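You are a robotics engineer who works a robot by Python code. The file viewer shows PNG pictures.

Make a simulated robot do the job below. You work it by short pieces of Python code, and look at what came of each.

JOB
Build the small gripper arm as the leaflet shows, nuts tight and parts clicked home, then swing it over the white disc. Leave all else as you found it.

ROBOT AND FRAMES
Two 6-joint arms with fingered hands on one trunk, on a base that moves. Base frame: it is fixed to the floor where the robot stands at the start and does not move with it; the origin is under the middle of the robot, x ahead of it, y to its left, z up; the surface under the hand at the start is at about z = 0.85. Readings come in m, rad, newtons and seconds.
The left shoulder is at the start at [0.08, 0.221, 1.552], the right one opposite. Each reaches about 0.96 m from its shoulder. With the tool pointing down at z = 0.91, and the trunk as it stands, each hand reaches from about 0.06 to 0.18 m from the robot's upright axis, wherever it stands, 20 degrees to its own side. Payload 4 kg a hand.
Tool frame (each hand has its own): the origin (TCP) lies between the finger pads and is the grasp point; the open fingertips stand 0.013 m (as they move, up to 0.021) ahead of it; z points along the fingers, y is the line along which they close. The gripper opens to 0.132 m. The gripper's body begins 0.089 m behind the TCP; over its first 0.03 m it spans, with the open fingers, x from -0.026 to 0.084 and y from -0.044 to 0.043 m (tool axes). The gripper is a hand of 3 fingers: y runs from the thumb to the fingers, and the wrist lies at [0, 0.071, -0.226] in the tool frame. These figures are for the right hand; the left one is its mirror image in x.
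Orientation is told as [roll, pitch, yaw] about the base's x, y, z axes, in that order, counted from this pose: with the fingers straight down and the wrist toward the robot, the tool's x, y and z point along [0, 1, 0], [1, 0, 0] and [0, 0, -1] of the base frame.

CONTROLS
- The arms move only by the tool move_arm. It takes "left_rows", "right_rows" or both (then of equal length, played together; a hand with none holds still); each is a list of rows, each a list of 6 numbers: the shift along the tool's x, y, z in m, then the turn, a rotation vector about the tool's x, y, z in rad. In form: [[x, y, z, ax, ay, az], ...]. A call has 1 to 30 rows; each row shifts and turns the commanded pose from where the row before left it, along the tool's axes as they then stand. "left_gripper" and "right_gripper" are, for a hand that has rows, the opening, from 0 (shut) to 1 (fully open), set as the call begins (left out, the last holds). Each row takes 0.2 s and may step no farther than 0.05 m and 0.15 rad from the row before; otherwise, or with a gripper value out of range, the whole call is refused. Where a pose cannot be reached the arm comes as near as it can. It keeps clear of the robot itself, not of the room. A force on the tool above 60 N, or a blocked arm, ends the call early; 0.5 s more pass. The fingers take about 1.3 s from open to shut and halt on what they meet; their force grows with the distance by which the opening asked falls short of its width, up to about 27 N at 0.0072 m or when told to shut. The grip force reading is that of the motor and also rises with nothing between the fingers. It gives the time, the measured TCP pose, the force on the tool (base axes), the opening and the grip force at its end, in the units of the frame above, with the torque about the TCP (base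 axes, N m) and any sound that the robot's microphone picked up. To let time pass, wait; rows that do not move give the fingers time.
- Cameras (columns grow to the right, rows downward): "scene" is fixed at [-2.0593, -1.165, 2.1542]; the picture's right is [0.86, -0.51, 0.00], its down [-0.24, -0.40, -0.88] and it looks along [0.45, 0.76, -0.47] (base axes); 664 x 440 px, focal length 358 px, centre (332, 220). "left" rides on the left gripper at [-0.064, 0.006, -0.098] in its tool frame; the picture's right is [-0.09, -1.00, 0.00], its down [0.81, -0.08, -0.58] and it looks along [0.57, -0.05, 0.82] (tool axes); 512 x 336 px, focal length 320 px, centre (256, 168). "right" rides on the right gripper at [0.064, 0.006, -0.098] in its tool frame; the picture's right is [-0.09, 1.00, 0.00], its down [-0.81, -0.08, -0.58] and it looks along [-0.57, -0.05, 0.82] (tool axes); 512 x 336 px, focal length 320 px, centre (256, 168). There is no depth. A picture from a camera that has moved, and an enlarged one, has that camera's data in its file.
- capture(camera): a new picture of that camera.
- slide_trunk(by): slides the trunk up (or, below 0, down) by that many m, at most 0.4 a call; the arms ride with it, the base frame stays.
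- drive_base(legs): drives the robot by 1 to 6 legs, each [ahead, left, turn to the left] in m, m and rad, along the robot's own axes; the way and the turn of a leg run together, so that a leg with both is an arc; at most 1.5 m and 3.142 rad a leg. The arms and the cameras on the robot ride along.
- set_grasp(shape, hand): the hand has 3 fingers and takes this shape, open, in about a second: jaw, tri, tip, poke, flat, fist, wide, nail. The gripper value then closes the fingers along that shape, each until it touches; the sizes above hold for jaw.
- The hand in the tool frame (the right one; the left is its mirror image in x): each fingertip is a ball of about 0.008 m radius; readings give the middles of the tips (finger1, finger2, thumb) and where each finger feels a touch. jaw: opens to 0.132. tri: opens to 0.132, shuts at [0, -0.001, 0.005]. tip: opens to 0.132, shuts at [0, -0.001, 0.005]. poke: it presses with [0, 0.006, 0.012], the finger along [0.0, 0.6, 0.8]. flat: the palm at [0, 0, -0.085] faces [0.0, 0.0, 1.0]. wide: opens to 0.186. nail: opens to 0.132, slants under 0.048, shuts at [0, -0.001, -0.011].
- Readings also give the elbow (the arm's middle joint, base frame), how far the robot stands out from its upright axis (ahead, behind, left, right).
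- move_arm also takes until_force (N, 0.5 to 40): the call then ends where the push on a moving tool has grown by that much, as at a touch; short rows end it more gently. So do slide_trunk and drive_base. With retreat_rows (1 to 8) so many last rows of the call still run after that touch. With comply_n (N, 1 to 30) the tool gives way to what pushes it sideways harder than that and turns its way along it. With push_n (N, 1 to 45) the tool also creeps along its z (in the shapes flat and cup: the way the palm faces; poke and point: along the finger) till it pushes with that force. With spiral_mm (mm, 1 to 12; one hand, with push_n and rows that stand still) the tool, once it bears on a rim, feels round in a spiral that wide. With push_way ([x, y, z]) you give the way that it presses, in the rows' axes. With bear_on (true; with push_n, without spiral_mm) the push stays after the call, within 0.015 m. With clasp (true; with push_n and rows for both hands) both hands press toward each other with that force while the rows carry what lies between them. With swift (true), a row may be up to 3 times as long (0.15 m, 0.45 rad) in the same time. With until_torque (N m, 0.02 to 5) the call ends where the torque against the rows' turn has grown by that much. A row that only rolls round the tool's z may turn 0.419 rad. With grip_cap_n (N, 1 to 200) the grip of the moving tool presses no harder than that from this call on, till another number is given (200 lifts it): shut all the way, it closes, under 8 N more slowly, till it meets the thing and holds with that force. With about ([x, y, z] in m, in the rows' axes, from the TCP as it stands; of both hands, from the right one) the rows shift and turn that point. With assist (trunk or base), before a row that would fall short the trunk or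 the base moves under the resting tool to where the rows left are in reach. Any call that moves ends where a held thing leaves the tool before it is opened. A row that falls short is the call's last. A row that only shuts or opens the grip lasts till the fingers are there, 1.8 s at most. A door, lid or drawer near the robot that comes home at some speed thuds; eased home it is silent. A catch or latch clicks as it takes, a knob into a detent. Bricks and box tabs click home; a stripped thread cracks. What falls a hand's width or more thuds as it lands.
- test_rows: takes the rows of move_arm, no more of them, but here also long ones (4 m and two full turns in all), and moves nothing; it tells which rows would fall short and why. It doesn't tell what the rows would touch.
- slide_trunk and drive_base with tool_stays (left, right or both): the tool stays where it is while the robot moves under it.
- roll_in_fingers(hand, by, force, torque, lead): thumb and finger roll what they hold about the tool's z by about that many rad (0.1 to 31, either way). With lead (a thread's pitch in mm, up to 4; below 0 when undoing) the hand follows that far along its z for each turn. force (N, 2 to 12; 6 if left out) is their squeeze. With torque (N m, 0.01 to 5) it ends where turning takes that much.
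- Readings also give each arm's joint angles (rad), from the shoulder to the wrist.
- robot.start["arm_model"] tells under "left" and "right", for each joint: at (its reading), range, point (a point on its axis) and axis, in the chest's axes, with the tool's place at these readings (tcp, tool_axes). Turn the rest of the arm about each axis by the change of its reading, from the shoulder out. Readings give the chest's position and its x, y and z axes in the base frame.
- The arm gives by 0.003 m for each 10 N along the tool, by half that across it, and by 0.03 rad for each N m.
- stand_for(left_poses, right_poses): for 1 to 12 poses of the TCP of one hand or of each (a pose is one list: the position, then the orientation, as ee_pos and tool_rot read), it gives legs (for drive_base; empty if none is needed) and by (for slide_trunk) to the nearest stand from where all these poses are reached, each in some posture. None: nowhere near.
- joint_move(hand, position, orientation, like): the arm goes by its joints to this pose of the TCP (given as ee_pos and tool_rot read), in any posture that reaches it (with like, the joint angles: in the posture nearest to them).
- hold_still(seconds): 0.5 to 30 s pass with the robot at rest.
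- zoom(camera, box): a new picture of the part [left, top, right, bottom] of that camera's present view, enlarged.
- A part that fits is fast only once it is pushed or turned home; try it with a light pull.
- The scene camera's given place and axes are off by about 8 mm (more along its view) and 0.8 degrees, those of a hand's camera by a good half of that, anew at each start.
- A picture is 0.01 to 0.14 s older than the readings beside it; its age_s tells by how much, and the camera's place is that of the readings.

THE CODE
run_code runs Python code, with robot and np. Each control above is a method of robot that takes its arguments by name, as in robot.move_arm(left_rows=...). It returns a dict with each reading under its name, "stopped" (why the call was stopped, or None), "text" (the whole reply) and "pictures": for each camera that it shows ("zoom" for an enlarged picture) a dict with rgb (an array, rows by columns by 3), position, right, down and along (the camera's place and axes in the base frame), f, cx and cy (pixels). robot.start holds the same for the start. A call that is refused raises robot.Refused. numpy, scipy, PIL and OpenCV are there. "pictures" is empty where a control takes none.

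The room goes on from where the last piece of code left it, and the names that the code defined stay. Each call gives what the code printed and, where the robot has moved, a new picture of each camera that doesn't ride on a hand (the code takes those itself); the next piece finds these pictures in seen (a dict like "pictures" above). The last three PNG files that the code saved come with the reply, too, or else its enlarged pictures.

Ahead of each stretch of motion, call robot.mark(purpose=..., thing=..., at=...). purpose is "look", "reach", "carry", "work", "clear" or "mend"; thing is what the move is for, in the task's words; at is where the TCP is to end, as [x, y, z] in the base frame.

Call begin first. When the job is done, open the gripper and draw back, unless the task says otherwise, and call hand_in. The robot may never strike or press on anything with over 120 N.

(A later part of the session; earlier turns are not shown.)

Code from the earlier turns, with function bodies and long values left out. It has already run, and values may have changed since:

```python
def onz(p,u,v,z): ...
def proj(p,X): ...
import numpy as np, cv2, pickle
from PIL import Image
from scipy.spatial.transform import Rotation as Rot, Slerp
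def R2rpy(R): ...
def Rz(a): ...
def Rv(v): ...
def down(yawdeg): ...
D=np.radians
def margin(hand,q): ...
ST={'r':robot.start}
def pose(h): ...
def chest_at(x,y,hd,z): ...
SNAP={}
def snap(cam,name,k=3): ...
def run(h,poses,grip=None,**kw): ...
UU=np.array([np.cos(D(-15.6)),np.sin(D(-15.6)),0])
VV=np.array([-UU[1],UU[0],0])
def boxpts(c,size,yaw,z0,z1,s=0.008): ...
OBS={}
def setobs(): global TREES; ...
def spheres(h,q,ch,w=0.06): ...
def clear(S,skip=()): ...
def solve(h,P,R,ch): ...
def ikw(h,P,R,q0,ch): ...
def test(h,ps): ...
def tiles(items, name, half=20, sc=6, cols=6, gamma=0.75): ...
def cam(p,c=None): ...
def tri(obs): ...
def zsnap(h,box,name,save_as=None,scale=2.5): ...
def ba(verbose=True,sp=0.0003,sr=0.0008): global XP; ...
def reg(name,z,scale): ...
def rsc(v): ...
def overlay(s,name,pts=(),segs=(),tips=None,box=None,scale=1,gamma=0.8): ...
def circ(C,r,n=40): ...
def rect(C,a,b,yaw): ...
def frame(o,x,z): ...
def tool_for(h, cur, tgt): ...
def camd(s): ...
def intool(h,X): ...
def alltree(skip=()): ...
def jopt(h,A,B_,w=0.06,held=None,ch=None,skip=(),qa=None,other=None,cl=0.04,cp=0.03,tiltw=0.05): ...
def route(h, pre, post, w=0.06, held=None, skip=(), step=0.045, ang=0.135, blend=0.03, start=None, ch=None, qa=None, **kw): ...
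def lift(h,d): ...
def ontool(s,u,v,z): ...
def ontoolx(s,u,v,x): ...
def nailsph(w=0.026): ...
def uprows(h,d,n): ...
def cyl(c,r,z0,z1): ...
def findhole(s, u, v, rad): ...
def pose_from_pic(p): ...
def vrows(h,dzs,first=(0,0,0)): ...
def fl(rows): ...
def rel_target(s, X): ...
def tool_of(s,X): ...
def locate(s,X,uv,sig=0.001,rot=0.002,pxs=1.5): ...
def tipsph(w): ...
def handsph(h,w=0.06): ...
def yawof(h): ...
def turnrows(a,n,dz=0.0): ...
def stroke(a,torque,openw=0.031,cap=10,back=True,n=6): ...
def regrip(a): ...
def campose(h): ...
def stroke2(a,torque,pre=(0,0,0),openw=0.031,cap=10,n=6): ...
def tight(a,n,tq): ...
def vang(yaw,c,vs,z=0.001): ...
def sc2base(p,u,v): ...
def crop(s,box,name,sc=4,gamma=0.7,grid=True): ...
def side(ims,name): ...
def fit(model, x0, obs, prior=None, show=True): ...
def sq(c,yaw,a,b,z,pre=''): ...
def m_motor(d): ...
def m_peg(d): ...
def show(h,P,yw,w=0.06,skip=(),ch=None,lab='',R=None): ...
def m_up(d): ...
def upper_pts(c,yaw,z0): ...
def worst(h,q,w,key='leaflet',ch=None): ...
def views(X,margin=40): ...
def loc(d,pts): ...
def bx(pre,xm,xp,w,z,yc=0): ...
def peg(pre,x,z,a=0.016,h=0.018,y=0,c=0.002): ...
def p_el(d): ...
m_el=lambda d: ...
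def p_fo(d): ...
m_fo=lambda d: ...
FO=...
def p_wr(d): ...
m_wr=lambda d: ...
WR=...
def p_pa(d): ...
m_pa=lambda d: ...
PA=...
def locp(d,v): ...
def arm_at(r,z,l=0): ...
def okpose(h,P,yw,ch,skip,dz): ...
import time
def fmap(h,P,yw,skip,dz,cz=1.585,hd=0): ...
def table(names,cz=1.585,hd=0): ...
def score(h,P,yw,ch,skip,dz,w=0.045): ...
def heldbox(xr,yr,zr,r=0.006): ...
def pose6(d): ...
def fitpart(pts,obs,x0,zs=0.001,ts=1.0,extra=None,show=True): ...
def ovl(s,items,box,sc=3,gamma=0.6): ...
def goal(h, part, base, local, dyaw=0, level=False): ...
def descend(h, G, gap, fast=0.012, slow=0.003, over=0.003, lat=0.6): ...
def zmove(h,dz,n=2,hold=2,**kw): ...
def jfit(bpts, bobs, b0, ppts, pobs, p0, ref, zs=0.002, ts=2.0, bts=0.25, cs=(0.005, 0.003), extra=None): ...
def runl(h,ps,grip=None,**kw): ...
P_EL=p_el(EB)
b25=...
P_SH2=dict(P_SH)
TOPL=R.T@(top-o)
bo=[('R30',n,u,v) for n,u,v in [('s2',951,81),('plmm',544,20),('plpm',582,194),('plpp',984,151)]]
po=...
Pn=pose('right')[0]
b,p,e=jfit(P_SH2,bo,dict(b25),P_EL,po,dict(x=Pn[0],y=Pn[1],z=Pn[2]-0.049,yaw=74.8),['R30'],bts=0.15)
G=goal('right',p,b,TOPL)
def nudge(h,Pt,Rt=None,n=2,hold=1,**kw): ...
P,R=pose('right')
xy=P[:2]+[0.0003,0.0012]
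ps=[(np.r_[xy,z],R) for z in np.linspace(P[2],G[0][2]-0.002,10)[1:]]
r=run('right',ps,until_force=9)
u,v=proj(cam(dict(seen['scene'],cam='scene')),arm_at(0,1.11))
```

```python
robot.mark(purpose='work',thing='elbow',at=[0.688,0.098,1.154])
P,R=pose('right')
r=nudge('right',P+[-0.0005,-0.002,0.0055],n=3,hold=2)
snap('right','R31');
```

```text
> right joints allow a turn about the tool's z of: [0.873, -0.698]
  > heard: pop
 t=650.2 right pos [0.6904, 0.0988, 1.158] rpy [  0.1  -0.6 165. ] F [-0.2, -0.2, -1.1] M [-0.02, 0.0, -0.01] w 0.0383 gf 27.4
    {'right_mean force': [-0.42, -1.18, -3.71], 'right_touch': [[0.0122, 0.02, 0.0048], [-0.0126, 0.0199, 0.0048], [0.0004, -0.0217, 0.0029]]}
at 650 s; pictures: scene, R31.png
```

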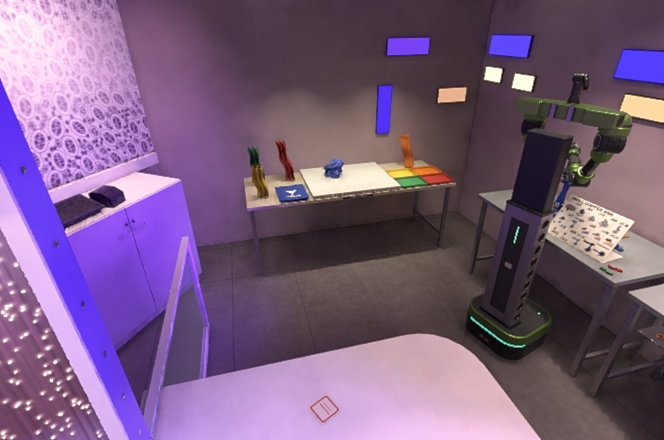

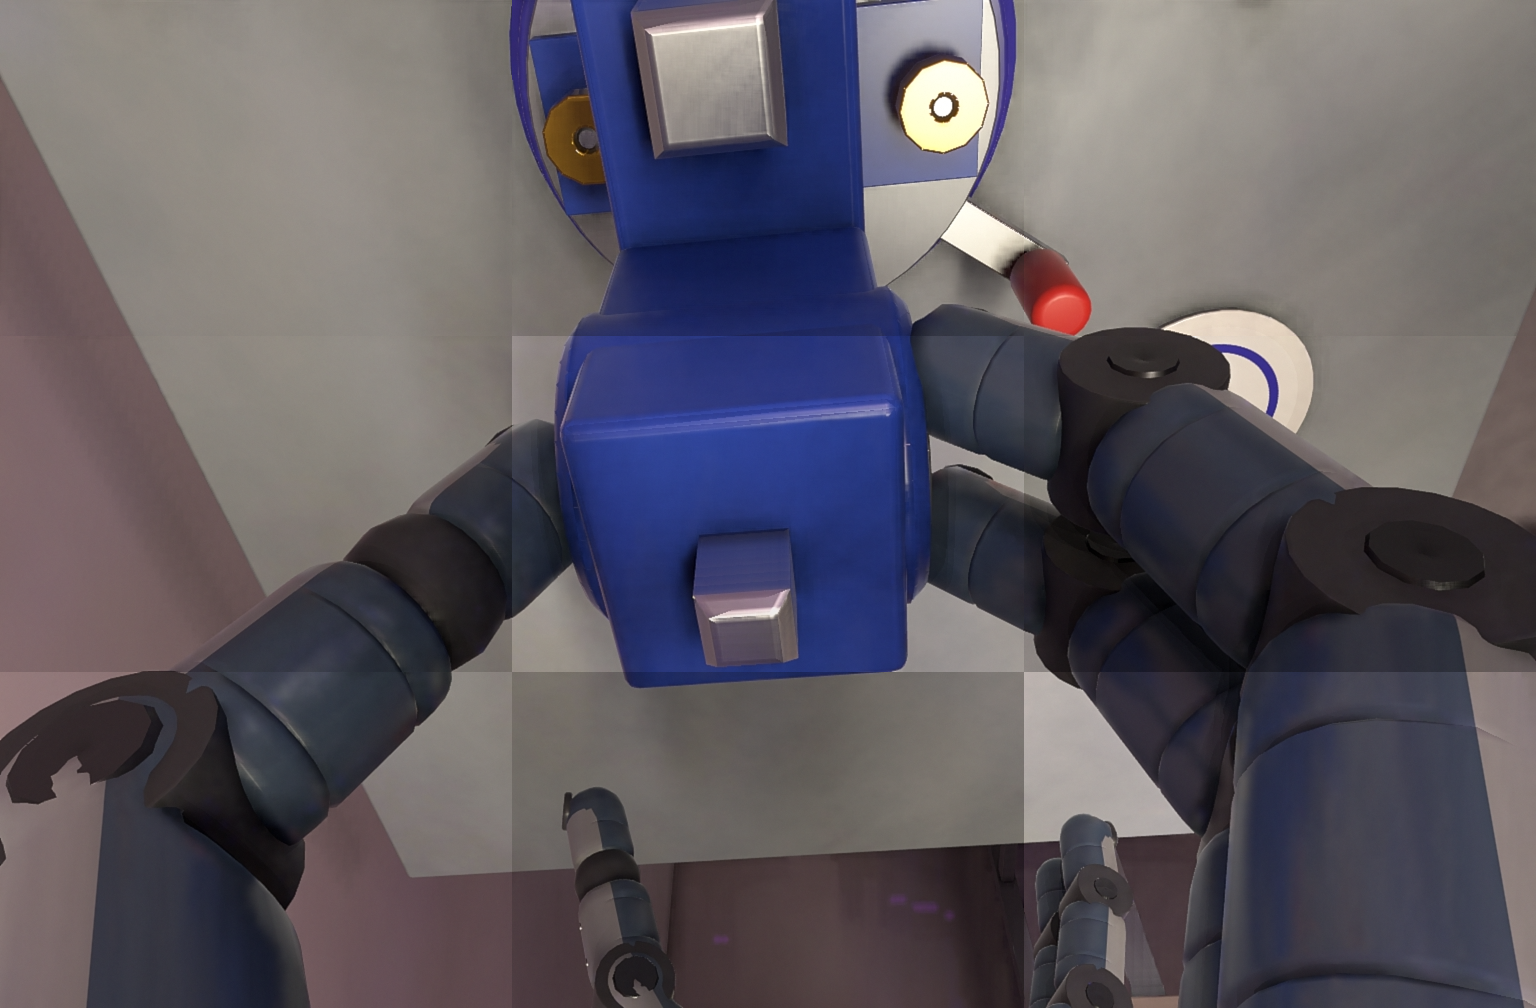

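```python
u,v=proj(cam(dict(seen['scene'],cam='scene')),arm_at(0,1.11)); zsnap('scene',[u-55,v-37,u+55,v+36],'S1','z0.png',2)
snap('left','L11')
side([crop('S1',(570,330,770,560),None,3.5),crop('L11',(780,600,1030,850),None,3)],'a.png')
```

```text
at 650 s; pictures: z0.png, L11.png, a.png
```

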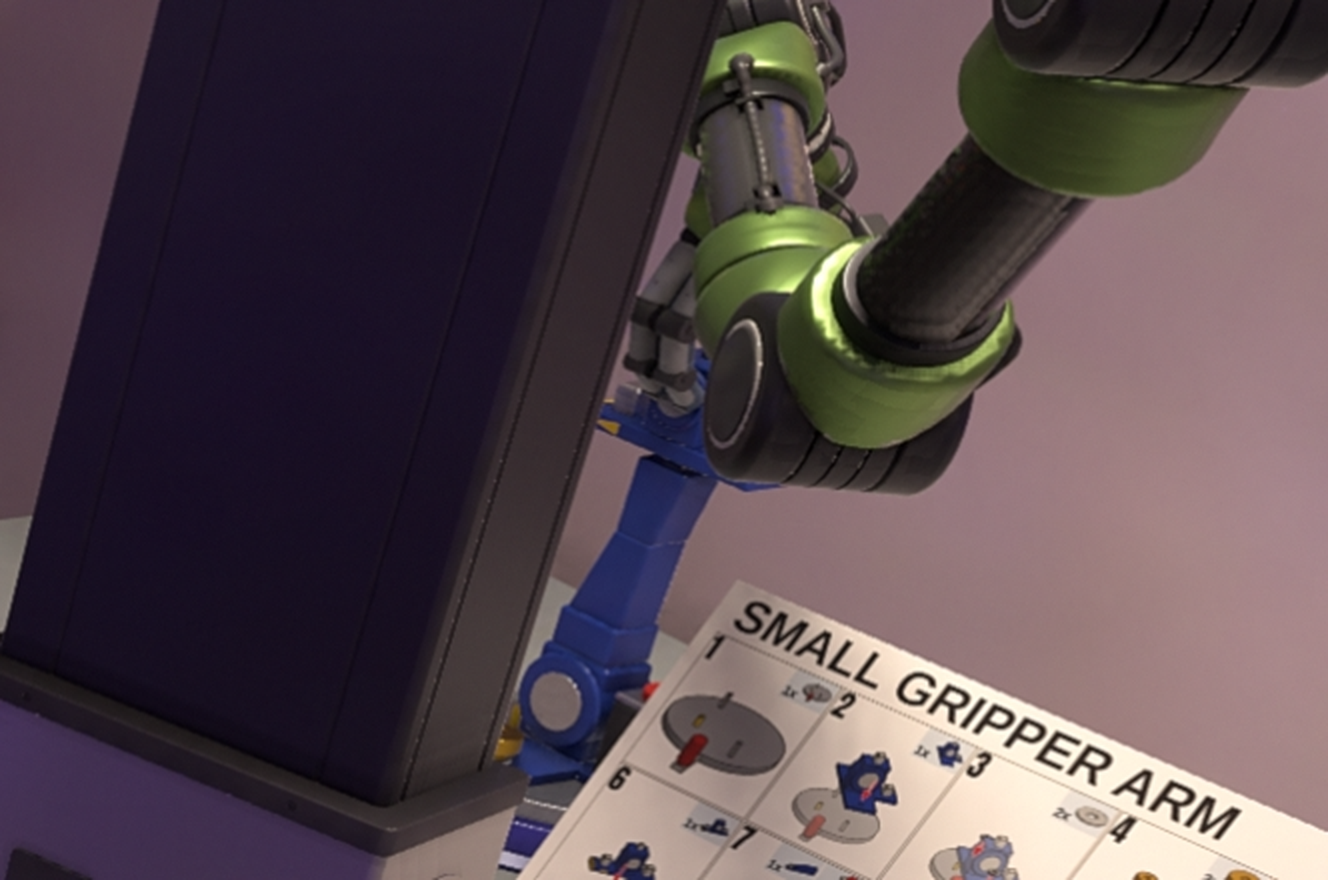

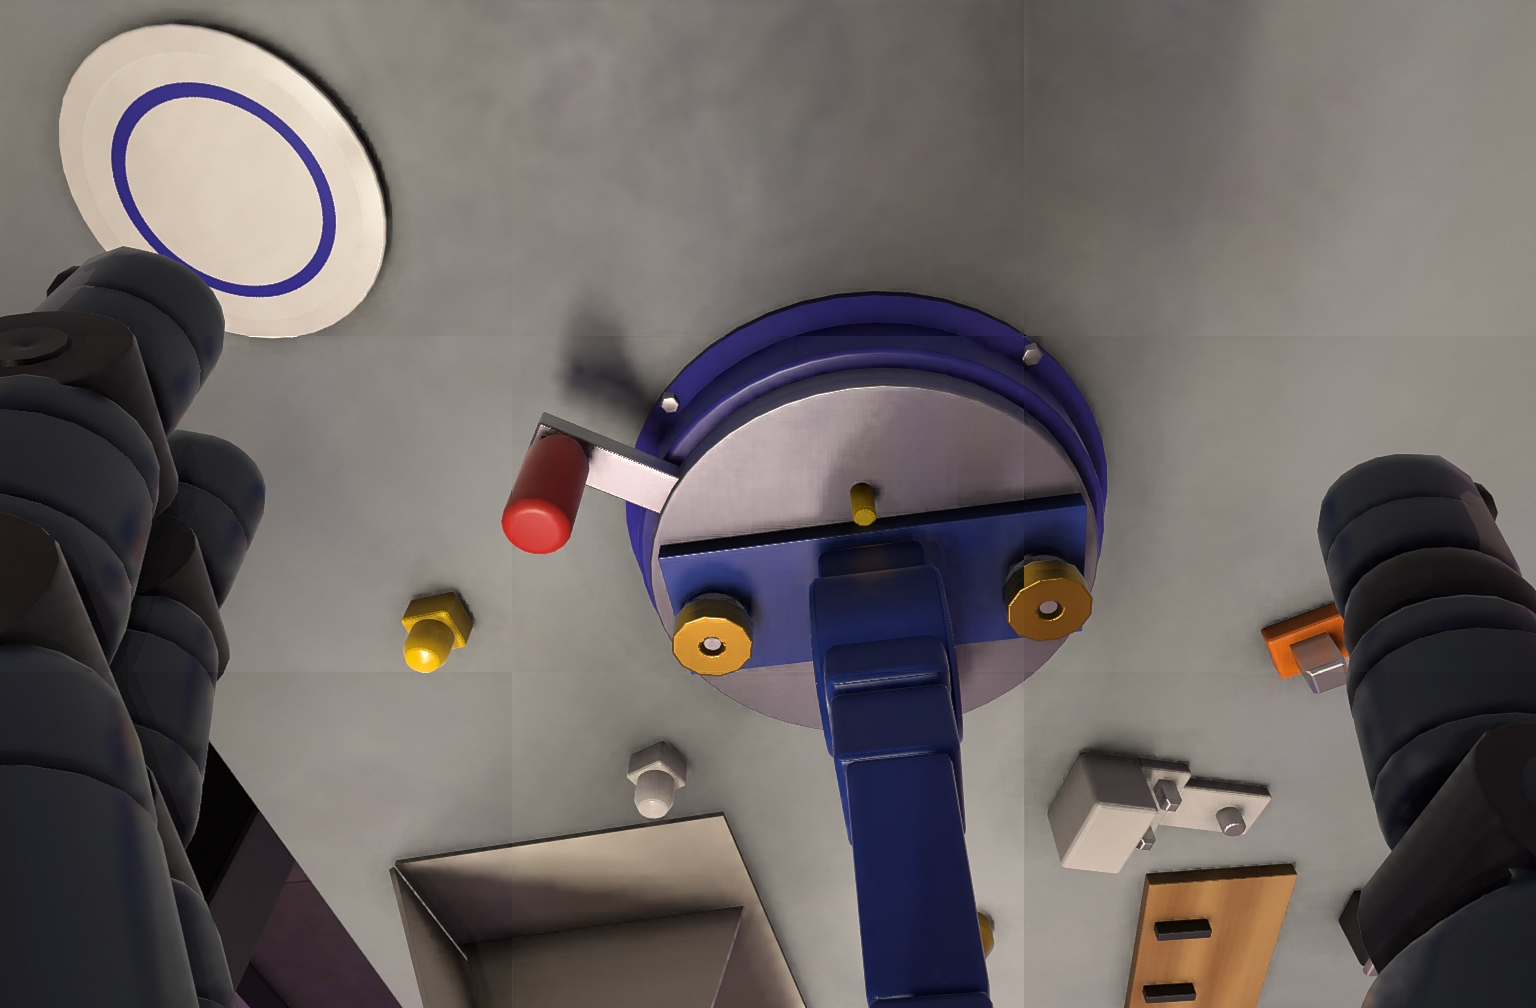

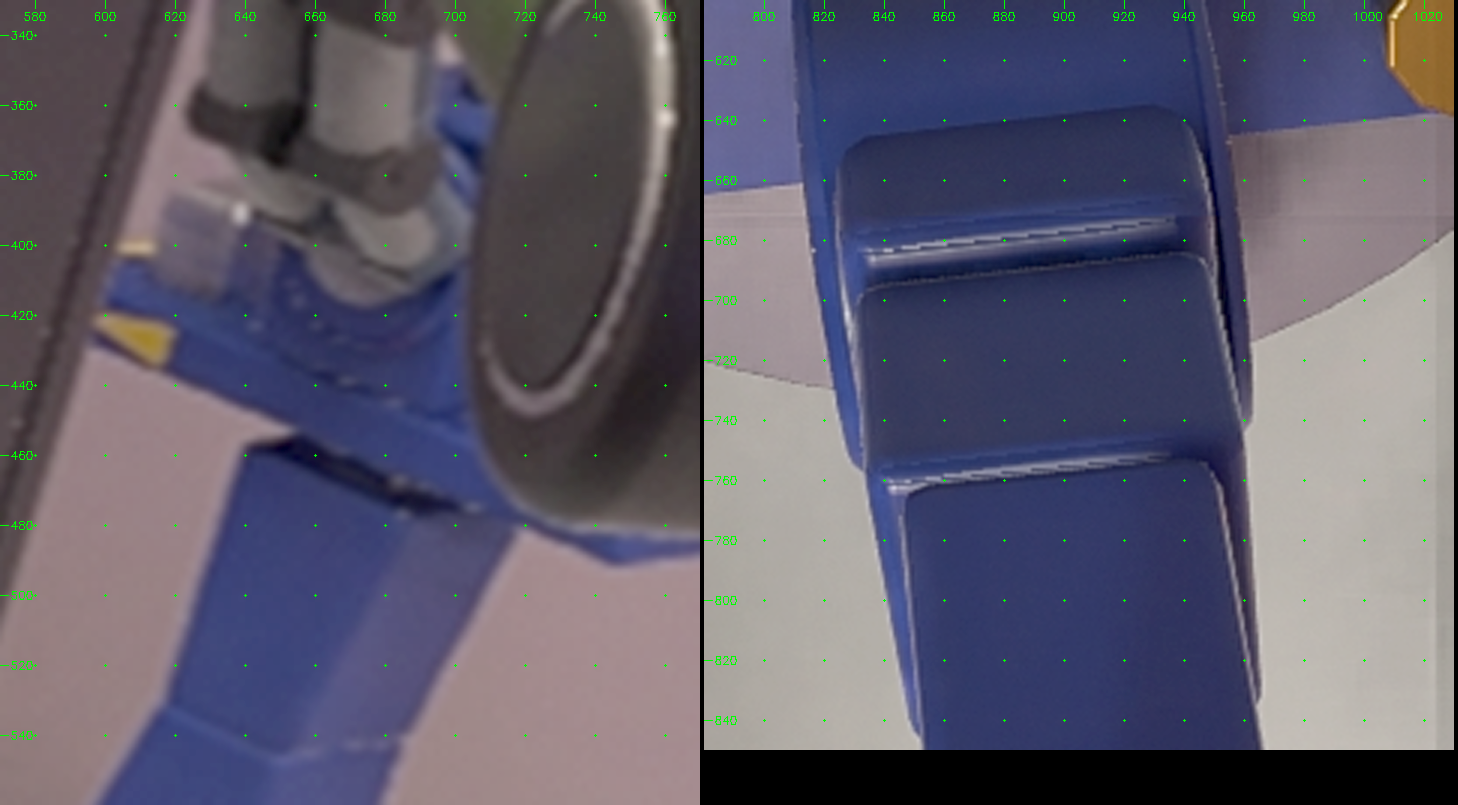

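```python
robot.mark(purpose='mend',thing='elbow',at=[0.689,0.0987,1.1525])
P,R=pose('right')
r=run('right',[(P+[0,0,0.007],R),(P+[0,0,0.0145],R)])
P2,R=pose('right'); xy=P2[:2]+[-0.0008,-0.0008]
ps=[(np.r_[xy,z],R) for z in np.linspace(P2[2],1.1526-0.006,10)[1:]]
r=run('right',ps,until_force=14)
```

```text
> right joints allow a turn about the tool's z of: [0.698, -0.698]
 t=651.1 right pos [0.6877, 0.0982, 1.1724] rpy [  0.1  -0.6 165. ] F [-0.3, 1.1, -0.9] M [0.03, 0.01, 0.01] w 0.0383 gf 27.2
    {'right_touch': [[0.0121, 0.0203, 0.0049], [-0.0121, 0.0202, 0.0036], [-0.0003, -0.0229, 0.002]]}
  > right joints allow a turn about the tool's z of: [0.873, -0.698]
  > heard: snap
 t=653.2 right pos [0.6887, 0.0967, 1.1514] rpy [  0.   -0.3 165. ] F [2.3, -1.3, 9.0] M [0.0, -0.09, -0.04] w 0.0384 gf 27.0
    {'right_touch': [[0.0118, 0.0194, 0.0037], [-0.0119, 0.0202, 0.0034], [-0.0002, -0.0221, 0.0031]]}
at 653 s; pictures: scene
```

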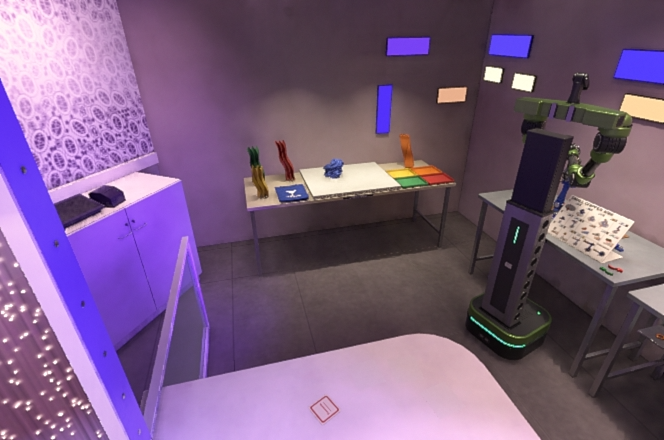

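```python
def pulltest(h,first,target=-6.0,step=0.0015,nmax=4):
    z0=pose(h)[0][2]
    r=zmove(h,first,n=2)
    for i in range(nmax):
        f=r[h+'_mean force'][2]
        if f<=target+0.7 or 'pop' in r['text'] or r[h+'_ee_pos'][2]-z0>0.0045: break
        r=zmove(h,float(np.clip((f-target)/2300,0.001,0.0035)),n=1)
    print('pull',r[h+'_mean force'],'rise',round(r[h+'_ee_pos'][2]-z0,4),'POP' if 'pop' in r['text'] else '')
    return r
robot.mark(purpose='work',thing='elbow',at=[0.689,0.098,1.153])
r=pulltest('right',0.0065,-7)
```

```text
> right joints allow a turn about the tool's z of: [0.873, -0.698]
 t=654.1 right pos [0.6887, 0.0967, 1.1519] rpy [  0.2  -0.5 165. ] F [2.2, 0.9, -1.4] M [-0.04, -0.11, -0.03] w 0.0384 gf 27.1
    {'right_mean force': [1.63, -0.41, -0.43], 'right_touch': [[0.0121, 0.0208, 0.0038], [-0.0117, 0.0199, 0.003], [-0.0002, -0.0223, 0.0034]]}
  > right joints allow a turn about the tool's z of: [0.873, -0.698]
 t=654.8 right pos [0.6883, 0.0969, 1.1547] rpy [  0.3  -0.5 164.9] F [2.5, -1.1, -5.7] M [-0.04, -0.12, -0.02] w 0.0383 gf 27.1
    {'right_mean force': [2.45, -1.44, -5.08], 'right_touch': [[0.0113, 0.02, 0.0048], [-0.0123, 0.02, 0.0034], [-0.0001, -0.0215, 0.0031]]}
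  > right joints allow a turn about the tool's z of: [0.873, -0.698]
 t=655.5 right pos [0.6883, 0.0969, 1.1547] rpy [  0.3  -0.5 164.9] F [1.9, -2.0, -6.0] M [0.0, -0.13, -0.06] w 0.0383 gf 27.1
    {'right_mean force': [2.84, -1.61, -6.15], 'right_touch': [[0.0122, 0.0204, 0.0047], [-0.0118, 0.02, 0.0036], [0.0006, -0.0222, 0.0035]]}
  > right joints allow a turn about the tool's z of: [0.873, -0.698]
  > heard: pop
 t=656.3 right pos [0.6884, 0.0988, 1.1586] rpy [  0.2  -0.4 165. ] F [2.3, -0.8, -2.7] M [-0.02, -0.09, -0.04] w 0.0383 gf 26.9
    {'right_mean force': [1.42, -1.17, -4.61], 'right_touch': [[0.0117, 0.0202, 0.0055], [-0.0121, 0.0197, 0.0052], [-0.0009, -0.0221, 0.0044]]}
pull [1.42, -1.17, -4.61] rise 0.0072 POP
at 656 s; pictures: scene
```

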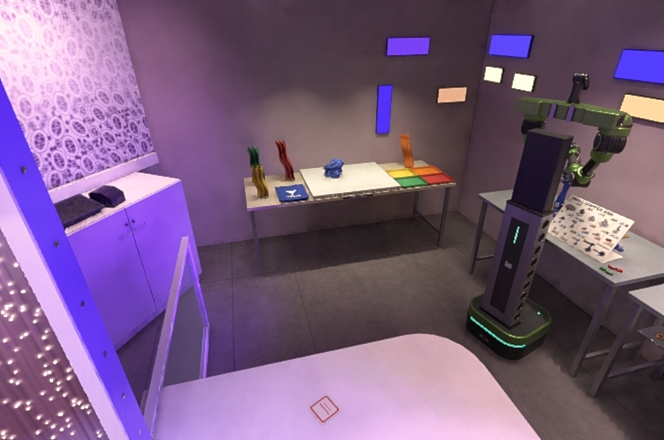

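```python
robot.mark(purpose='mend',thing='elbow',at=[0.689,0.0987,1.1525])
P,R=pose('right')
r=run('right',[(P+[0.0005,0,0.006],R),(P+[0.001,0,0.0125],R),(P+[0.001,0,0.0125],R),(P+[0.001,0,0.0125],R)])
wt=r['right_mean force'][2]
P2,R=pose('right'); xy=P2[:2]+[-0.0003,-0.0008]
ps=[(np.r_[xy,z],R) for z in np.linspace(P2[2],1.1526-0.009,11)[1:]]
r=run('right',ps+[ps[-1]]*2,until_force=18)
u,v=proj(cam(dict(seen['scene'],cam='scene')),arm_at(0,1.11)); zsnap('scene',[u-55,v-37,u+55,v+36],'S1','z0.png',2); A0=crop('S1',(570,330,770,560),'a.png',3.5);
```

```text
> right joints allow a turn about the tool's z of: [0.698, -0.698]
 t=657.2 right pos [0.6883, 0.0974, 1.1704] rpy [  0.2  -0.6 165. ] F [0.2, 0.1, -2.1] M [0.03, -0.01, 0.02] w 0.0383 gf 27.4
    {'right_mean force': [-0.02, -0.46, -1.09], 'right_touch': [[0.012, 0.0203, 0.005], [-0.0121, 0.0201, 0.0045], [0.0002, -0.0211, 0.0033]]}
STOPPED: stopped in row 12 (right hand): the force on the tool changed by as much as was asked; the commanded pose now lies on the row's line, as far along as the tool got
  > right joints allow a turn about the tool's z of: [0.873, -0.698]
  > heard: snap
  > stopped in row 12 (right hand): the force on the tool changed by as much as was asked; the commanded pose now lies on the row's line, as far along as the tool got
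 t=660.3 right pos [0.6886, 0.0965, 1.1535] rpy [ -0.1  -0.2 165. ] F [-3.2, -1.7, 0.9] M [0.0, -0.04, 0.01] w 0.0387 gf 26.8
    {'right_mean force': [-1.55, -1.7, 16.26], 'right_touch': [[0.0119, 0.0214, 0.0035], [-0.0126, 0.0209, 0.0039], [0.0005, -0.0212, 0.0024]]}
at 660 s; pictures: scene, z0.png, a.png
```

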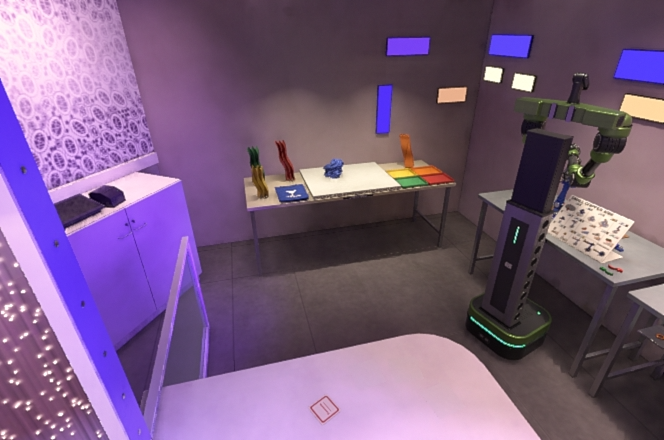

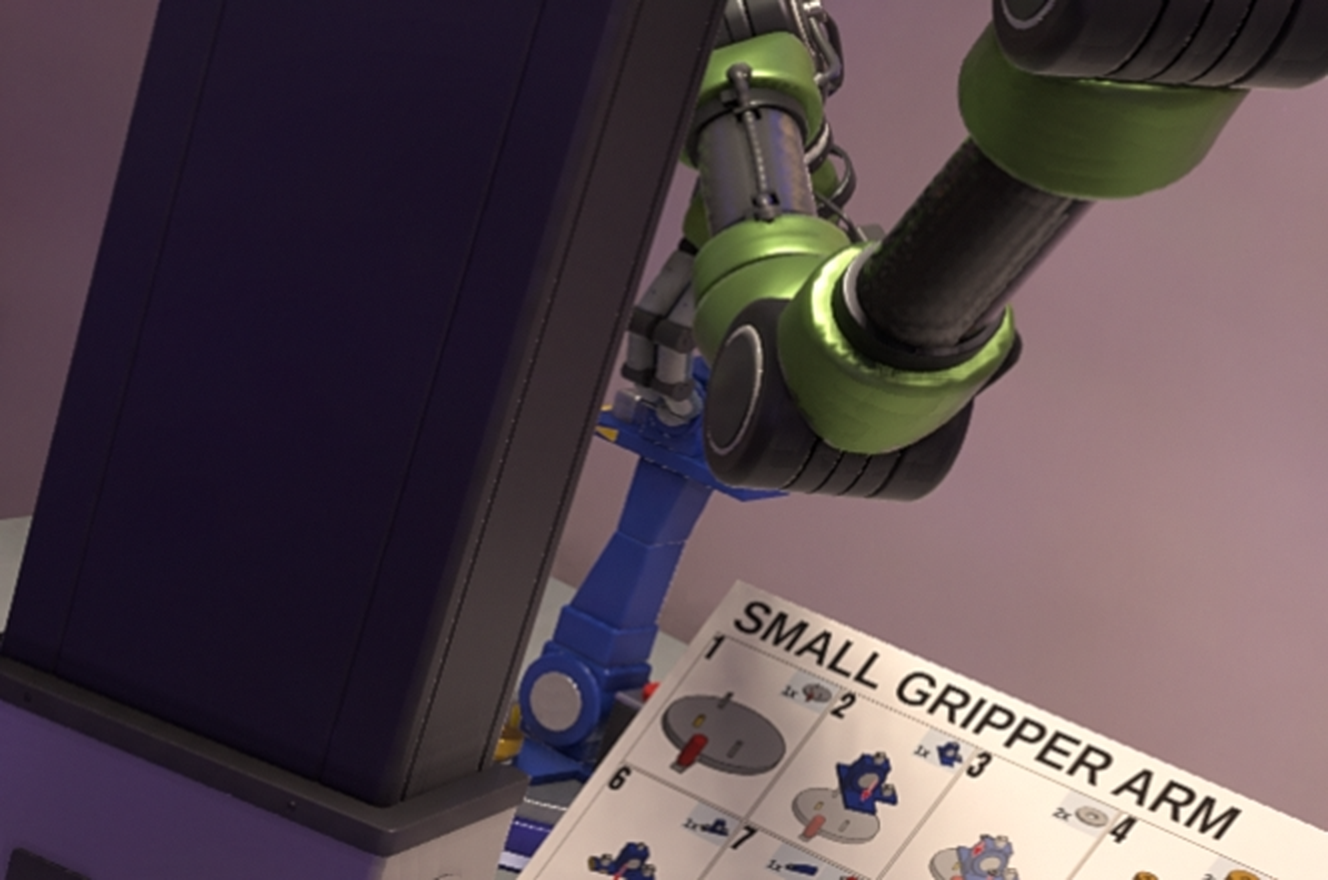

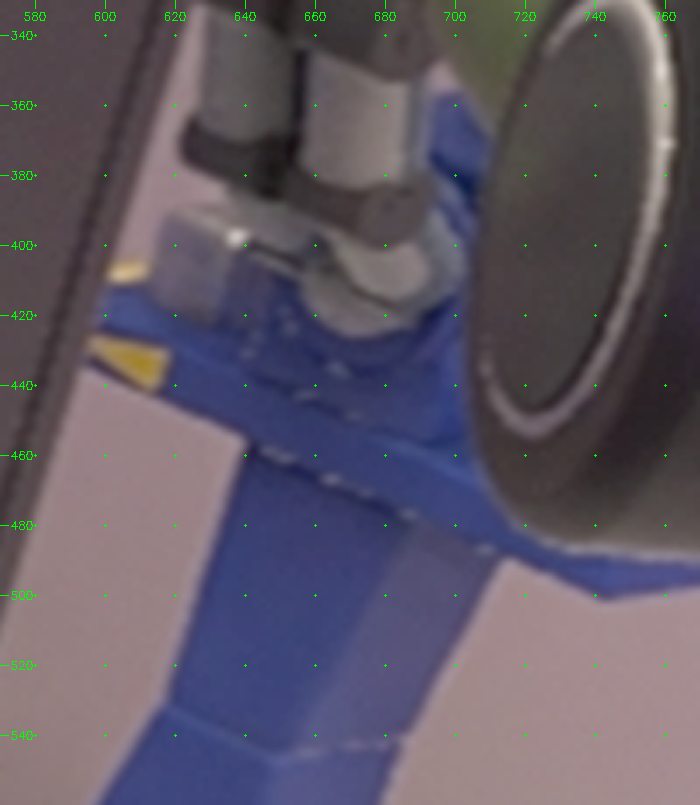

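```python
robot.mark(purpose='work',thing='elbow',at=[0.689,0.098,1.153])
r=zmove('right',0.002,n=1,hold=3)
zsnap('scene',[u-55,v-37,u+55,v+36],'S1','z0.png',2); side([A0,crop('S1',(570,330,770,560),None,3.5)],'a.png');
```

```text
> right joints allow a turn about the tool's z of: [0.873, -0.698]
 t=661.2 right pos [0.6884, 0.0966, 1.1538] rpy [ -0.1  -0.2 165. ] F [-1.3, -2.3, -5.1] M [0.01, -0.06, -0.04] w 0.0387 gf 28.2
    {'right_mean force': [-1.41, -1.68, -3.06], 'right_touch': [[0.0115, 0.0211, 0.0042], [-0.0118, 0.0207, 0.0049], [-0.0004, -0.0212, 0.0035]]}
at 661 s; pictures: scene, z0.png, a.png
```

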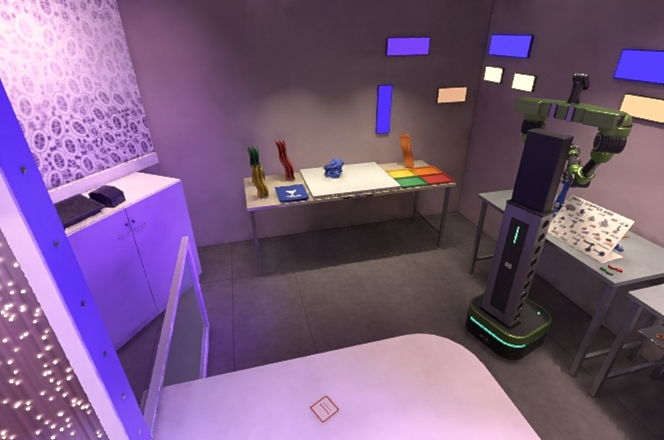

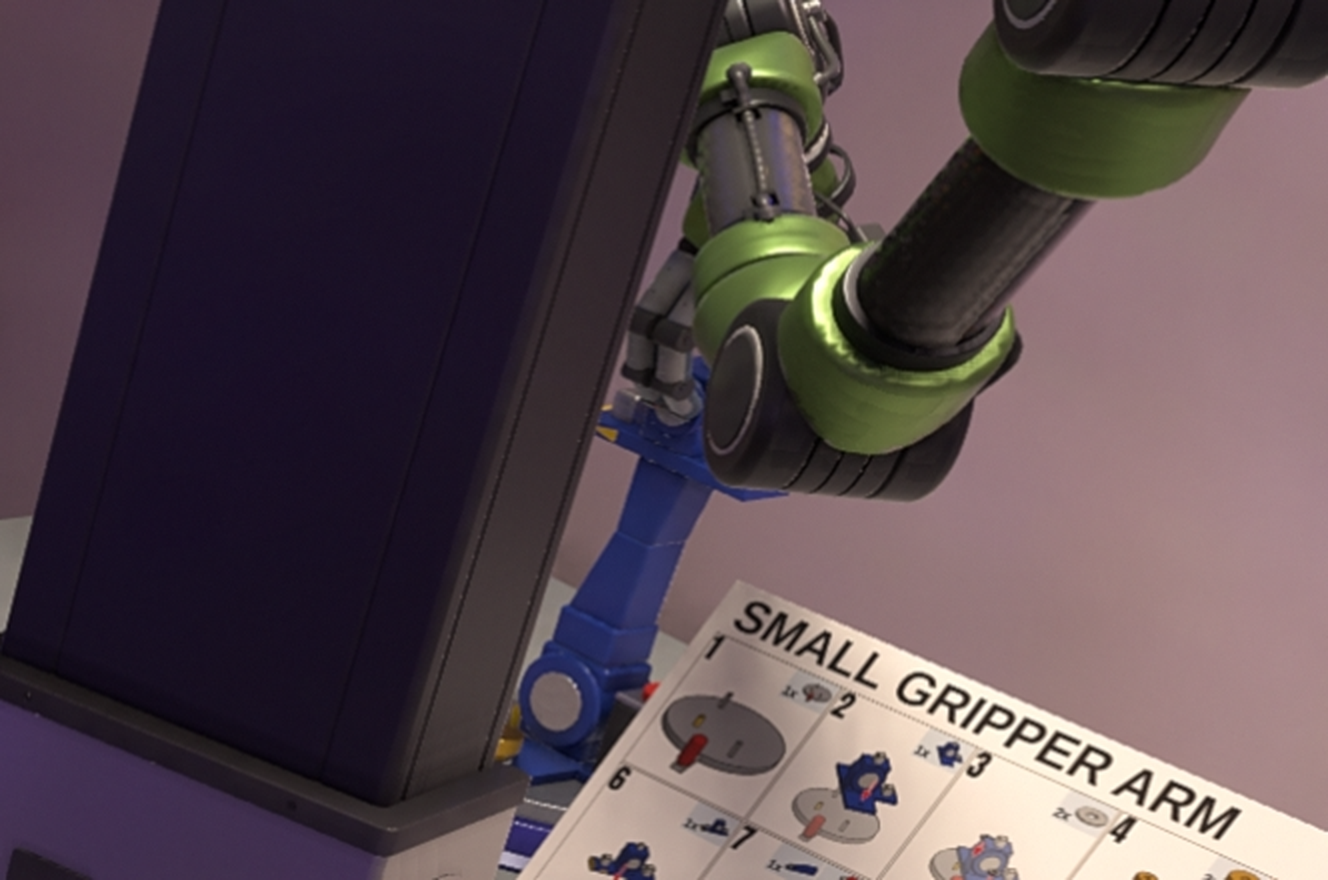

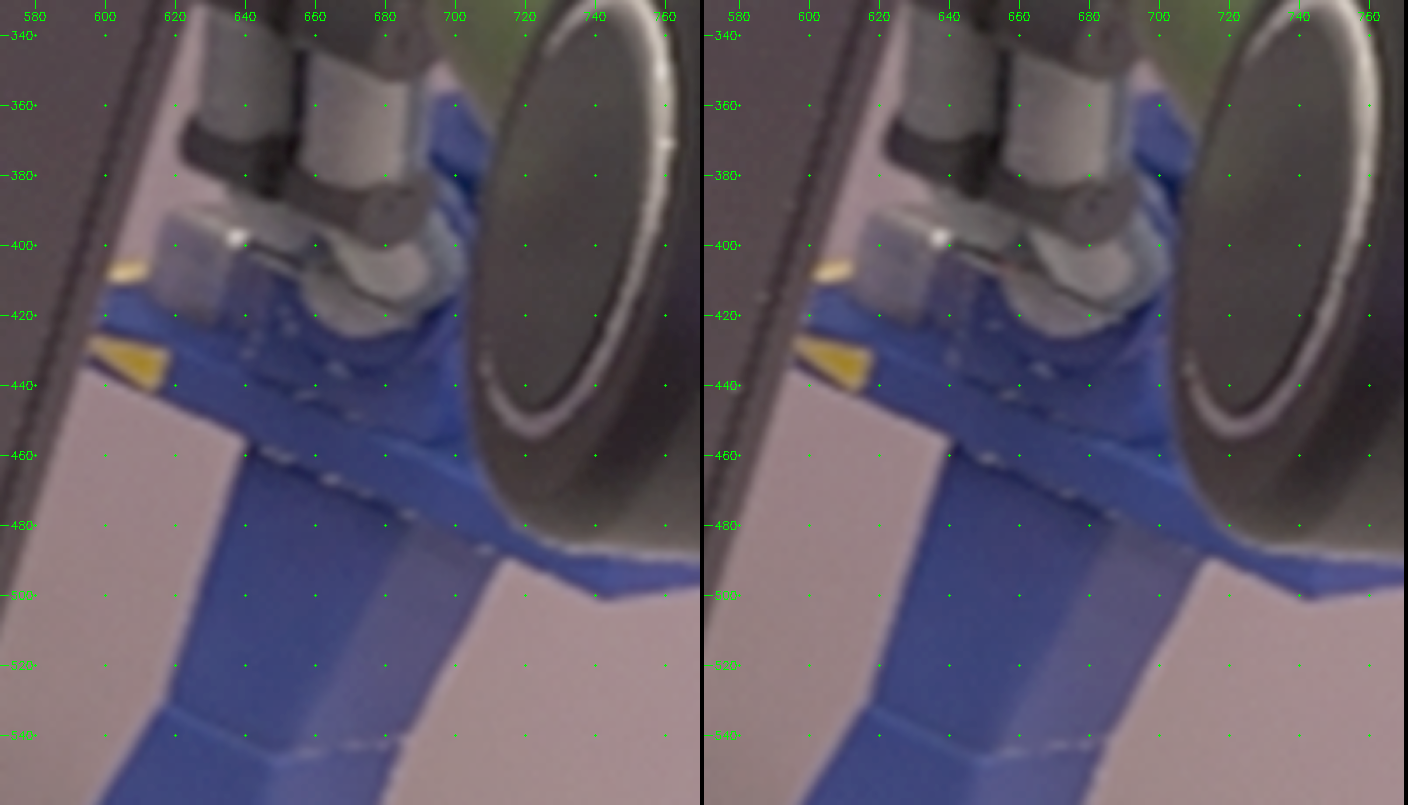

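```python
snap('right','R32'); Image.fromarray(SNAP['R32']['rgb'][::2,::2]).save('R32.png')
def elbow_pts(c,yaw,z0):
    L=lambda x: np.array([c[0],c[1],0])+Rz(D(yaw))@[x,0,0]
    return np.vstack([boxpts(L(0.0025),(0.127,0.036),yaw,z0,z0+0.011,0.005),boxpts(L(0),(0.04,0.043),yaw,z0+0.018,z0+0.052,0.005),boxpts(L(0),(0.039,0.035),yaw,z0+0.011,z0+0.06,0.005),boxpts(L(0),(0.009,0.009),yaw,z0+0.06,z0+0.074,0.004),boxpts(L(0.045),(0.016,0.016),yaw,z0+0.011,z0+0.029,0.005),boxpts(L(-0.044),(0.016,0.016),yaw,z0+0.011,z0+0.029,0.005)])
OBS['elbow']=elbow_pts(arm_at(-0.0135,0),74.6,1.102); setobs()
def tiltR(yw,t): return down(yw)@Rv([0,D(t),0])
def sc2(h,P,R,ch,dz,w=0.045,skip=None):
    out=[9,9,9]; q=None
    for z in dz:
        q,e=solve(h,P+[0,0,z],R,ch) if q is None else ikw(h,P+[0,0,z],R,q,ch)
        if e>1e-3: return None
        a,H=spheres(h,q,ch,w); c=clear(a)[0]
        if skip is not None: c=min(c,clear(H,skip)[0]+0.01)
        out=[min(out[0],margin(h,q)),min(out[1],q[3]),min(out[2],c)]
    return out
def cell(s):
    if s is None: return '.'
    if s[1]<0.5: return 's'
    if s[0]<0.1: return 'j'
    if s[2]<0.02: return 'x'
    return '#'
us=[0.28,0.24,0.2,0.16,0.12,0.08,0.04,0.0,-0.04]; vs=np.round(np.arange(0.44,-0.13,-0.04),2)
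def maps(cols,cz=1.585,hd=0):
    print('cz',cz,' v from',vs[0],'to',vs[-1],'step',round(vs[1]-vs[0],2)); print('      '+' '.join(c[0].ljust(len(vs)) for c in cols))
    for u in us:
        print('u%5.2f'%u,' '.join(''.join(cell(sc2(h,P,R,chest_at(*(u*UU+v*VV)[:2],D(hd),cz),dz,0.045,sk)) for v in vs) for lab,h,P,R,dz,sk in cols))
t0=time.time()
PF=locp(FO,(0.027,0,0.027)); QF=arm_at(0.037,1.14)
cols=[('pk%+d'%t,'right',PF,tiltR(-11.8,t),(0,0.04),('fore',)) for t in (-25,0,25)]+[('pl%+d'%t,'right',QF,tiltR(164.6,t),(0,0.04),None) for t in (-25,0,25)]
maps(cols); print(time.time()-t0)
```

```text
cz 1.585  v from 0.44 to -0.12 step -0.04
      pk-25           pk+0            pk+25           pl-25           pl+0            pl+25          
u 0.28 xxxxxj......... xxjjj.......... .s............. ....jj######### ..jj########### jjj......jj#s..
u 0.24 xxxxjj......... #xjj........... ..j............ ..jjj########## .jj############ ##jjjjjjjj##...
u 0.20 xxxxjj......... #xjj........... ............... .jj############ j#############s j####jj#####...
u 0.16 xxxxjj......... .#jj........... ............... .############## j#############. jj#########s...
u 0.12 sxxxjj......... ..#jj.......... ............... .############## j#############. .jj########....
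u 0.08 ..sxxjj........ ....jj......... ..............j .############## j############.. .jj#######s....
u 0.04 .....sssss..... ......sj....js. ............... .############## jj##########s.. .jj#######.....
u 0.00 ............... ............... ............... .#############. jj##########... .jj######......
u-0.04 ............... ............... ............... .j###########.. jj#########.... .jj#####.......
45.70714044570923
at 661 s; pictures: R32.png
```

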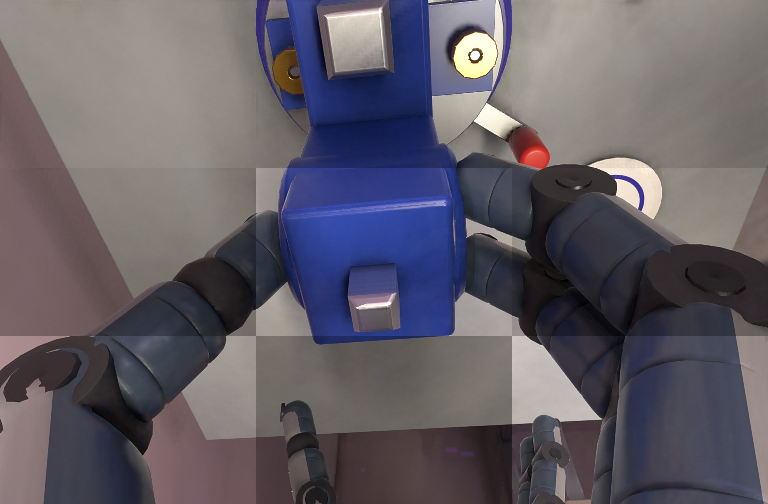

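```python
def pitchR(yw,th,t=0): return down(yw)@Rv([D(-th),0,0])@Rv([0,D(t),0])
print(pitchR(-11.8,8)[:,2])
us=[0.28,0.24,0.2,0.16,0.12,0.08]; vs=np.round(np.arange(0.44,0.19,-0.04),2)
PS=np.array([0.865,-0.255,0.882]); QS=arm_at(-0.0575,1.145); PW=locp(WR,(0,0,0.026)); QW=arm_at(0.145,1.15); PP=locp(PA,(0,0,0.025)); QP=arm_at(0.181,1.158)
t0=time.time()
for cz in (1.585,1.54):
    cols=[('Fpk7','right',PF,pitchR(-11.8,7),(0,0.04),('fore',)),('Fpl7','right',QF,pitchR(164.6,7),(0,0.04),None),('Spk165','right',PS,down(165),(0,0.04),('smotor',)),('Spk75','right',PS,down(75),(0,0.04),('smotor',)),('Spl','right',QS,down(164.6),(0,0.04),None),
      ('Wpk','right',PW,down(-84.2),(0,0.04),('wrist',)),('Wpl','right',QW,down(164.6),(0,0.04),None),('Ppk','right',PP,down(55.8),(0,0.04),('palm',)),('Ppl','right',QP,down(164.6),(0,0.04),None)]
    maps(cols,cz)
print(time.time()-t0)
```

```text
[ 0.1362 -0.0285 -0.9903]
cz 1.585  v from 0.44 to 0.2 step -0.04
      Fpk7    Fpl7    Spk165  Spk75   Spl     Wpk     Wpl     Ppk     Ppl    
u 0.28 xxxxjjj ..j#jjj #####j. ####### .....j# xx##### j###### xxxxxjj ##jj###
u 0.24 xxxxjj. jj##### #####j. ..s#### ....j## ####### ####### xxxxxxj #######
u 0.20 xxxjjj. j###### .s###j. ....... ..jj### ....... ####### xxxxxxx #######
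u 0.16 #xxjjj. j###### ....ss. ....... ..j#### ....... ####### xxxxxx# #######
u 0.12 .#xxjj. j###### ....... ....... ..j#### ....... ####### xxxx### #######
u 0.08 ..sxxjj j###### ....... ....... ..jj### ....... ####### ....... #######
cz 1.54  v from 0.44 to 0.2 step -0.04
      Fpk7    Fpl7    Spk165  Spk75   Spl     Wpk     Wpl     Ppk     Ppl    
u 0.28 xjjj... ....... #xxxxj. x###### ......j jxx#x## .jjjjjj xxxxj.. ....jjj
u 0.24 xjj.... .jjj..j ##xxxj. ####### .....jj xxx#### jjjjjj# xxxxjj. jjjjjj#
u 0.20 xjj.... jjjjjjj ####xj. ..s#### ...jj## x###### ####### xxxxjjj jjjj###
u 0.16 xjj.... jjjjjj# .s###j. ....... ..jj### ....... ####### xxxxxjj #######
u 0.12 xjj.... jj##### .....s. ....... ..jj### ....... ####### xxxxxxx #######
u 0.08 .xjj... jj##### ....... ....... ...j### ....... ####### xxxxxx# #######
37.3746235370636
at 661 s; pictures: none, as the robot has not moved
```

```python
res=[]
PF=locp(FO,(0.027,0,0.029))
for u in (0.08,0.1,0.12,0.14,0.16,0.18,0.2,0.22):
    for v in np.arange(0.28,0.445,0.02):
        ch=chest_at(*(u*UU+v*VV)[:2],0,1.585)
        for th,t in ((0,0),(0,-6),(0,6),(3,0),(-3,0),(-3,-8)):
            s=sc2('right',PF,pitchR(-11.8,th,t),ch,(0,0.035),0.045,('fore',))
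            if s: res.append((min(s[0]/0.1,(s[1]-0.42)/0.1,s[2]/0.02),u,round(v,2),th,t,np.round(s,3)))
res.sort(key=lambda x:-x[0])
for x in res[:25]: print(x)
```

```text
(np.float64(1.6634325643175487), 0.22, np.float64(0.44), -3, 0, array([0.198, 0.656, 0.033]))
(np.float64(1.6166915840116929), 0.2, np.float64(0.42), 0, 6, array([0.176, 0.582, 0.034]))
(np.float64(1.6046990684074305), 0.2, np.float64(0.44), 0, 0, array([0.225, 0.632, 0.032]))
(np.float64(1.5681140490705174), 0.18, np.float64(0.44), 3, 0, array([0.256, 0.6  , 0.031]))
(np.float64(1.5332376125691434), 0.18, np.float64(0.44), -3, -8, array([0.242, 0.584, 0.031]))
(np.float64(1.5284187582345976), 0.18, np.float64(0.4), 0, 6, array([0.153, 0.582, 0.031]))
(np.float64(1.4823495278079748), 0.2, np.float64(0.42), -3, 0, array([0.169, 0.658, 0.03 ]))
(np.float64(1.4733235501750241), 0.18, np.float64(0.42), 0, 0, array([0.199, 0.631, 0.029]))
(np.float64(1.4399254049336057), 0.22, np.float64(0.44), 0, 6, array([0.205, 0.564, 0.038]))
(np.float64(1.4209474696522613), 0.22, np.float64(0.42), 0, 6, array([0.161, 0.71 , 0.028]))
(np.float64(1.4059404272646223), 0.16, np.float64(0.42), 3, 0, array([0.233, 0.596, 0.028]))
(np.float64(1.399358896157923), 0.16, np.float64(0.4), 0, 0, array([0.178, 0.615, 0.028]))
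(np.float64(1.3949250979142926), 0.18, np.float64(0.4), -3, 0, array([0.144, 0.646, 0.028]))
(np.float64(1.377480914031276), 0.18, np.float64(0.44), 0, -6, array([0.252, 0.654, 0.028]))
(np.float64(1.36858891303539), 0.14, np.float64(0.38), 0, 0, array([0.161, 0.582, 0.027]))
(np.float64(1.360206052878105), 0.16, np.float64(0.42), -3, -8, array([0.218, 0.556, 0.029]))
(np.float64(1.3443461145790514), 0.16, np.float64(0.38), 0, 6, array([0.134, 0.565, 0.03 ]))
(np.float64(1.341572315491132), 0.22, np.float64(0.44), 0, 0, array([0.213, 0.748, 0.027]))
(np.float64(1.3236186668953744), 0.14, np.float64(0.4), 3, 0, array([0.215, 0.576, 0.026]))
(np.float64(1.3006740151666079), 0.12, np.float64(0.38), 0, -6, array([0.194, 0.553, 0.026]))
(np.float64(1.2782764368129165), 0.16, np.float64(0.42), 0, -6, array([0.227, 0.638, 0.026]))
(np.float64(1.2453571069137934), 0.2, np.float64(0.4), 0, 6, array([0.134, 0.717, 0.025]))
(np.float64(1.2453538461363434), 0.16, np.float64(0.38), -3, 0, array([0.125, 0.618, 0.027]))
(np.float64(1.241422862239245), 0.14, np.float64(0.4), 0, -6, array([0.208, 0.606, 0.025]))
(np.float64(1.226447183169373), 0.22, np.float64(0.42), -3, 0, array([0.158, 0.773, 0.025]))
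at 661 s; pictures: none, as the robot has not moved
```

```python
b0=np.array(ST['r']['robot x, y, heading']); print(b0,b0[:2]@np.array([UU[:2],VV[:2]]).T)
C1=0.14*UU+0.382*VV
cS=cam(dict(seen['scene'],cam='scene'))
for uv in [(456,183),(480,193),(505,190)]:
    for z in (0.75,0.85): X=onz(cS,*uv,z); print(uv,z,X,'u,v',round(X@UU,2),round(X@VV,2))
def along(h,P,R,A,B,cz=1.585,w=0.05,n=7):
    out=[9,9,9]; q=None
    for t in np.linspace(0,1,n):
        ch=chest_at(*(np.array(A[:2])*(1-t)+np.array(B[:2])*t),0,cz)
        q,e=solve(h,P,R,ch) if q is None else ikw(h,P,R,q,ch)
        if e>1e-3: return None
        a,H=spheres(h,q,ch,w); out=[min(out[0],margin(h,q)),min(out[1],q[3]),min(out[2],clear(a)[0],clear(H)[0])]
    return np.round(out,3)
for back,z,yw in [(0.08,1.2,150),(0.12,1.19,135),(0.16,1.16,125),(0.16,1.12,125),(0.2,1.1,115),(0.24,1.06,105),(0.24,1.04,90)]:
    for du in (0,0.05):
        P=arm_at(-back,z,-du); print(back,z,yw,du,np.round(P,3),along('right',P,down(yw),b0,C1))
```

```text
[ 0.1301 -0.0408  0.003 ] [ 0.1363 -0.0043]
(456, 183) 0.75 [0.735  1.1482 0.75  ] u,v 0.4 1.3
(456, 183) 0.85 [0.5367 0.9835 0.85  ] u,v 0.25 1.09
(480, 193) 0.75 [0.7349 0.8491 0.75  ] u,v 0.48 1.02
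(480, 193) 0.85 [0.5366 0.7056 0.85  ] u,v 0.33 0.82
(505, 190) 0.75 [0.9955 0.7698 0.75  ] u,v 0.75 1.01
(505, 190) 0.85 [0.7787 0.632  0.85  ] u,v 0.58 0.82
0.08 1.2 150 0 [0.672 0.036 1.2  ] [0.133 1.651 0.035]
0.08 1.2 150 0.05 [0.72  0.023 1.2  ] [0.124 1.525 0.034]
0.12 1.19 135 0 [ 0.661 -0.002  1.19 ] [0.071 1.696 0.054]
0.12 1.19 135 0.05 [ 0.709 -0.016  1.19 ] [0.147 1.57  0.055]
0.16 1.16 125 0 [ 0.65  -0.041  1.16 ] [0.037 1.728 0.06 ]
0.16 1.16 125 0.05 [ 0.698 -0.054  1.16 ] [0.117 1.6   0.062]
0.16 1.12 125 0 [ 0.65  -0.041  1.12 ] [0.113 1.662 0.042]
0.16 1.12 125 0.05 [ 0.698 -0.054  1.12 ] [0.193 1.531 0.041]
0.2 1.1 115 0 [ 0.639 -0.079  1.1  ] [0.064 1.69  0.072]
0.2 1.1 115 0.05 [ 0.687 -0.093  1.1  ] [0.141 1.557 0.073]
0.24 1.06 105 0 [ 0.629 -0.118  1.06 ] [0.063 1.663 0.057]
0.24 1.06 105 0.05 [ 0.677 -0.131  1.06 ] [0.138 1.526 0.062]
0.24 1.04 90 0 [ 0.629 -0.118  1.04 ] None
0.24 1.04 90 0.05 [ 0.677 -0.131  1.04 ] [0.036 1.404 0.051]
at 661 s; pictures: none, as the robot has not moved
```

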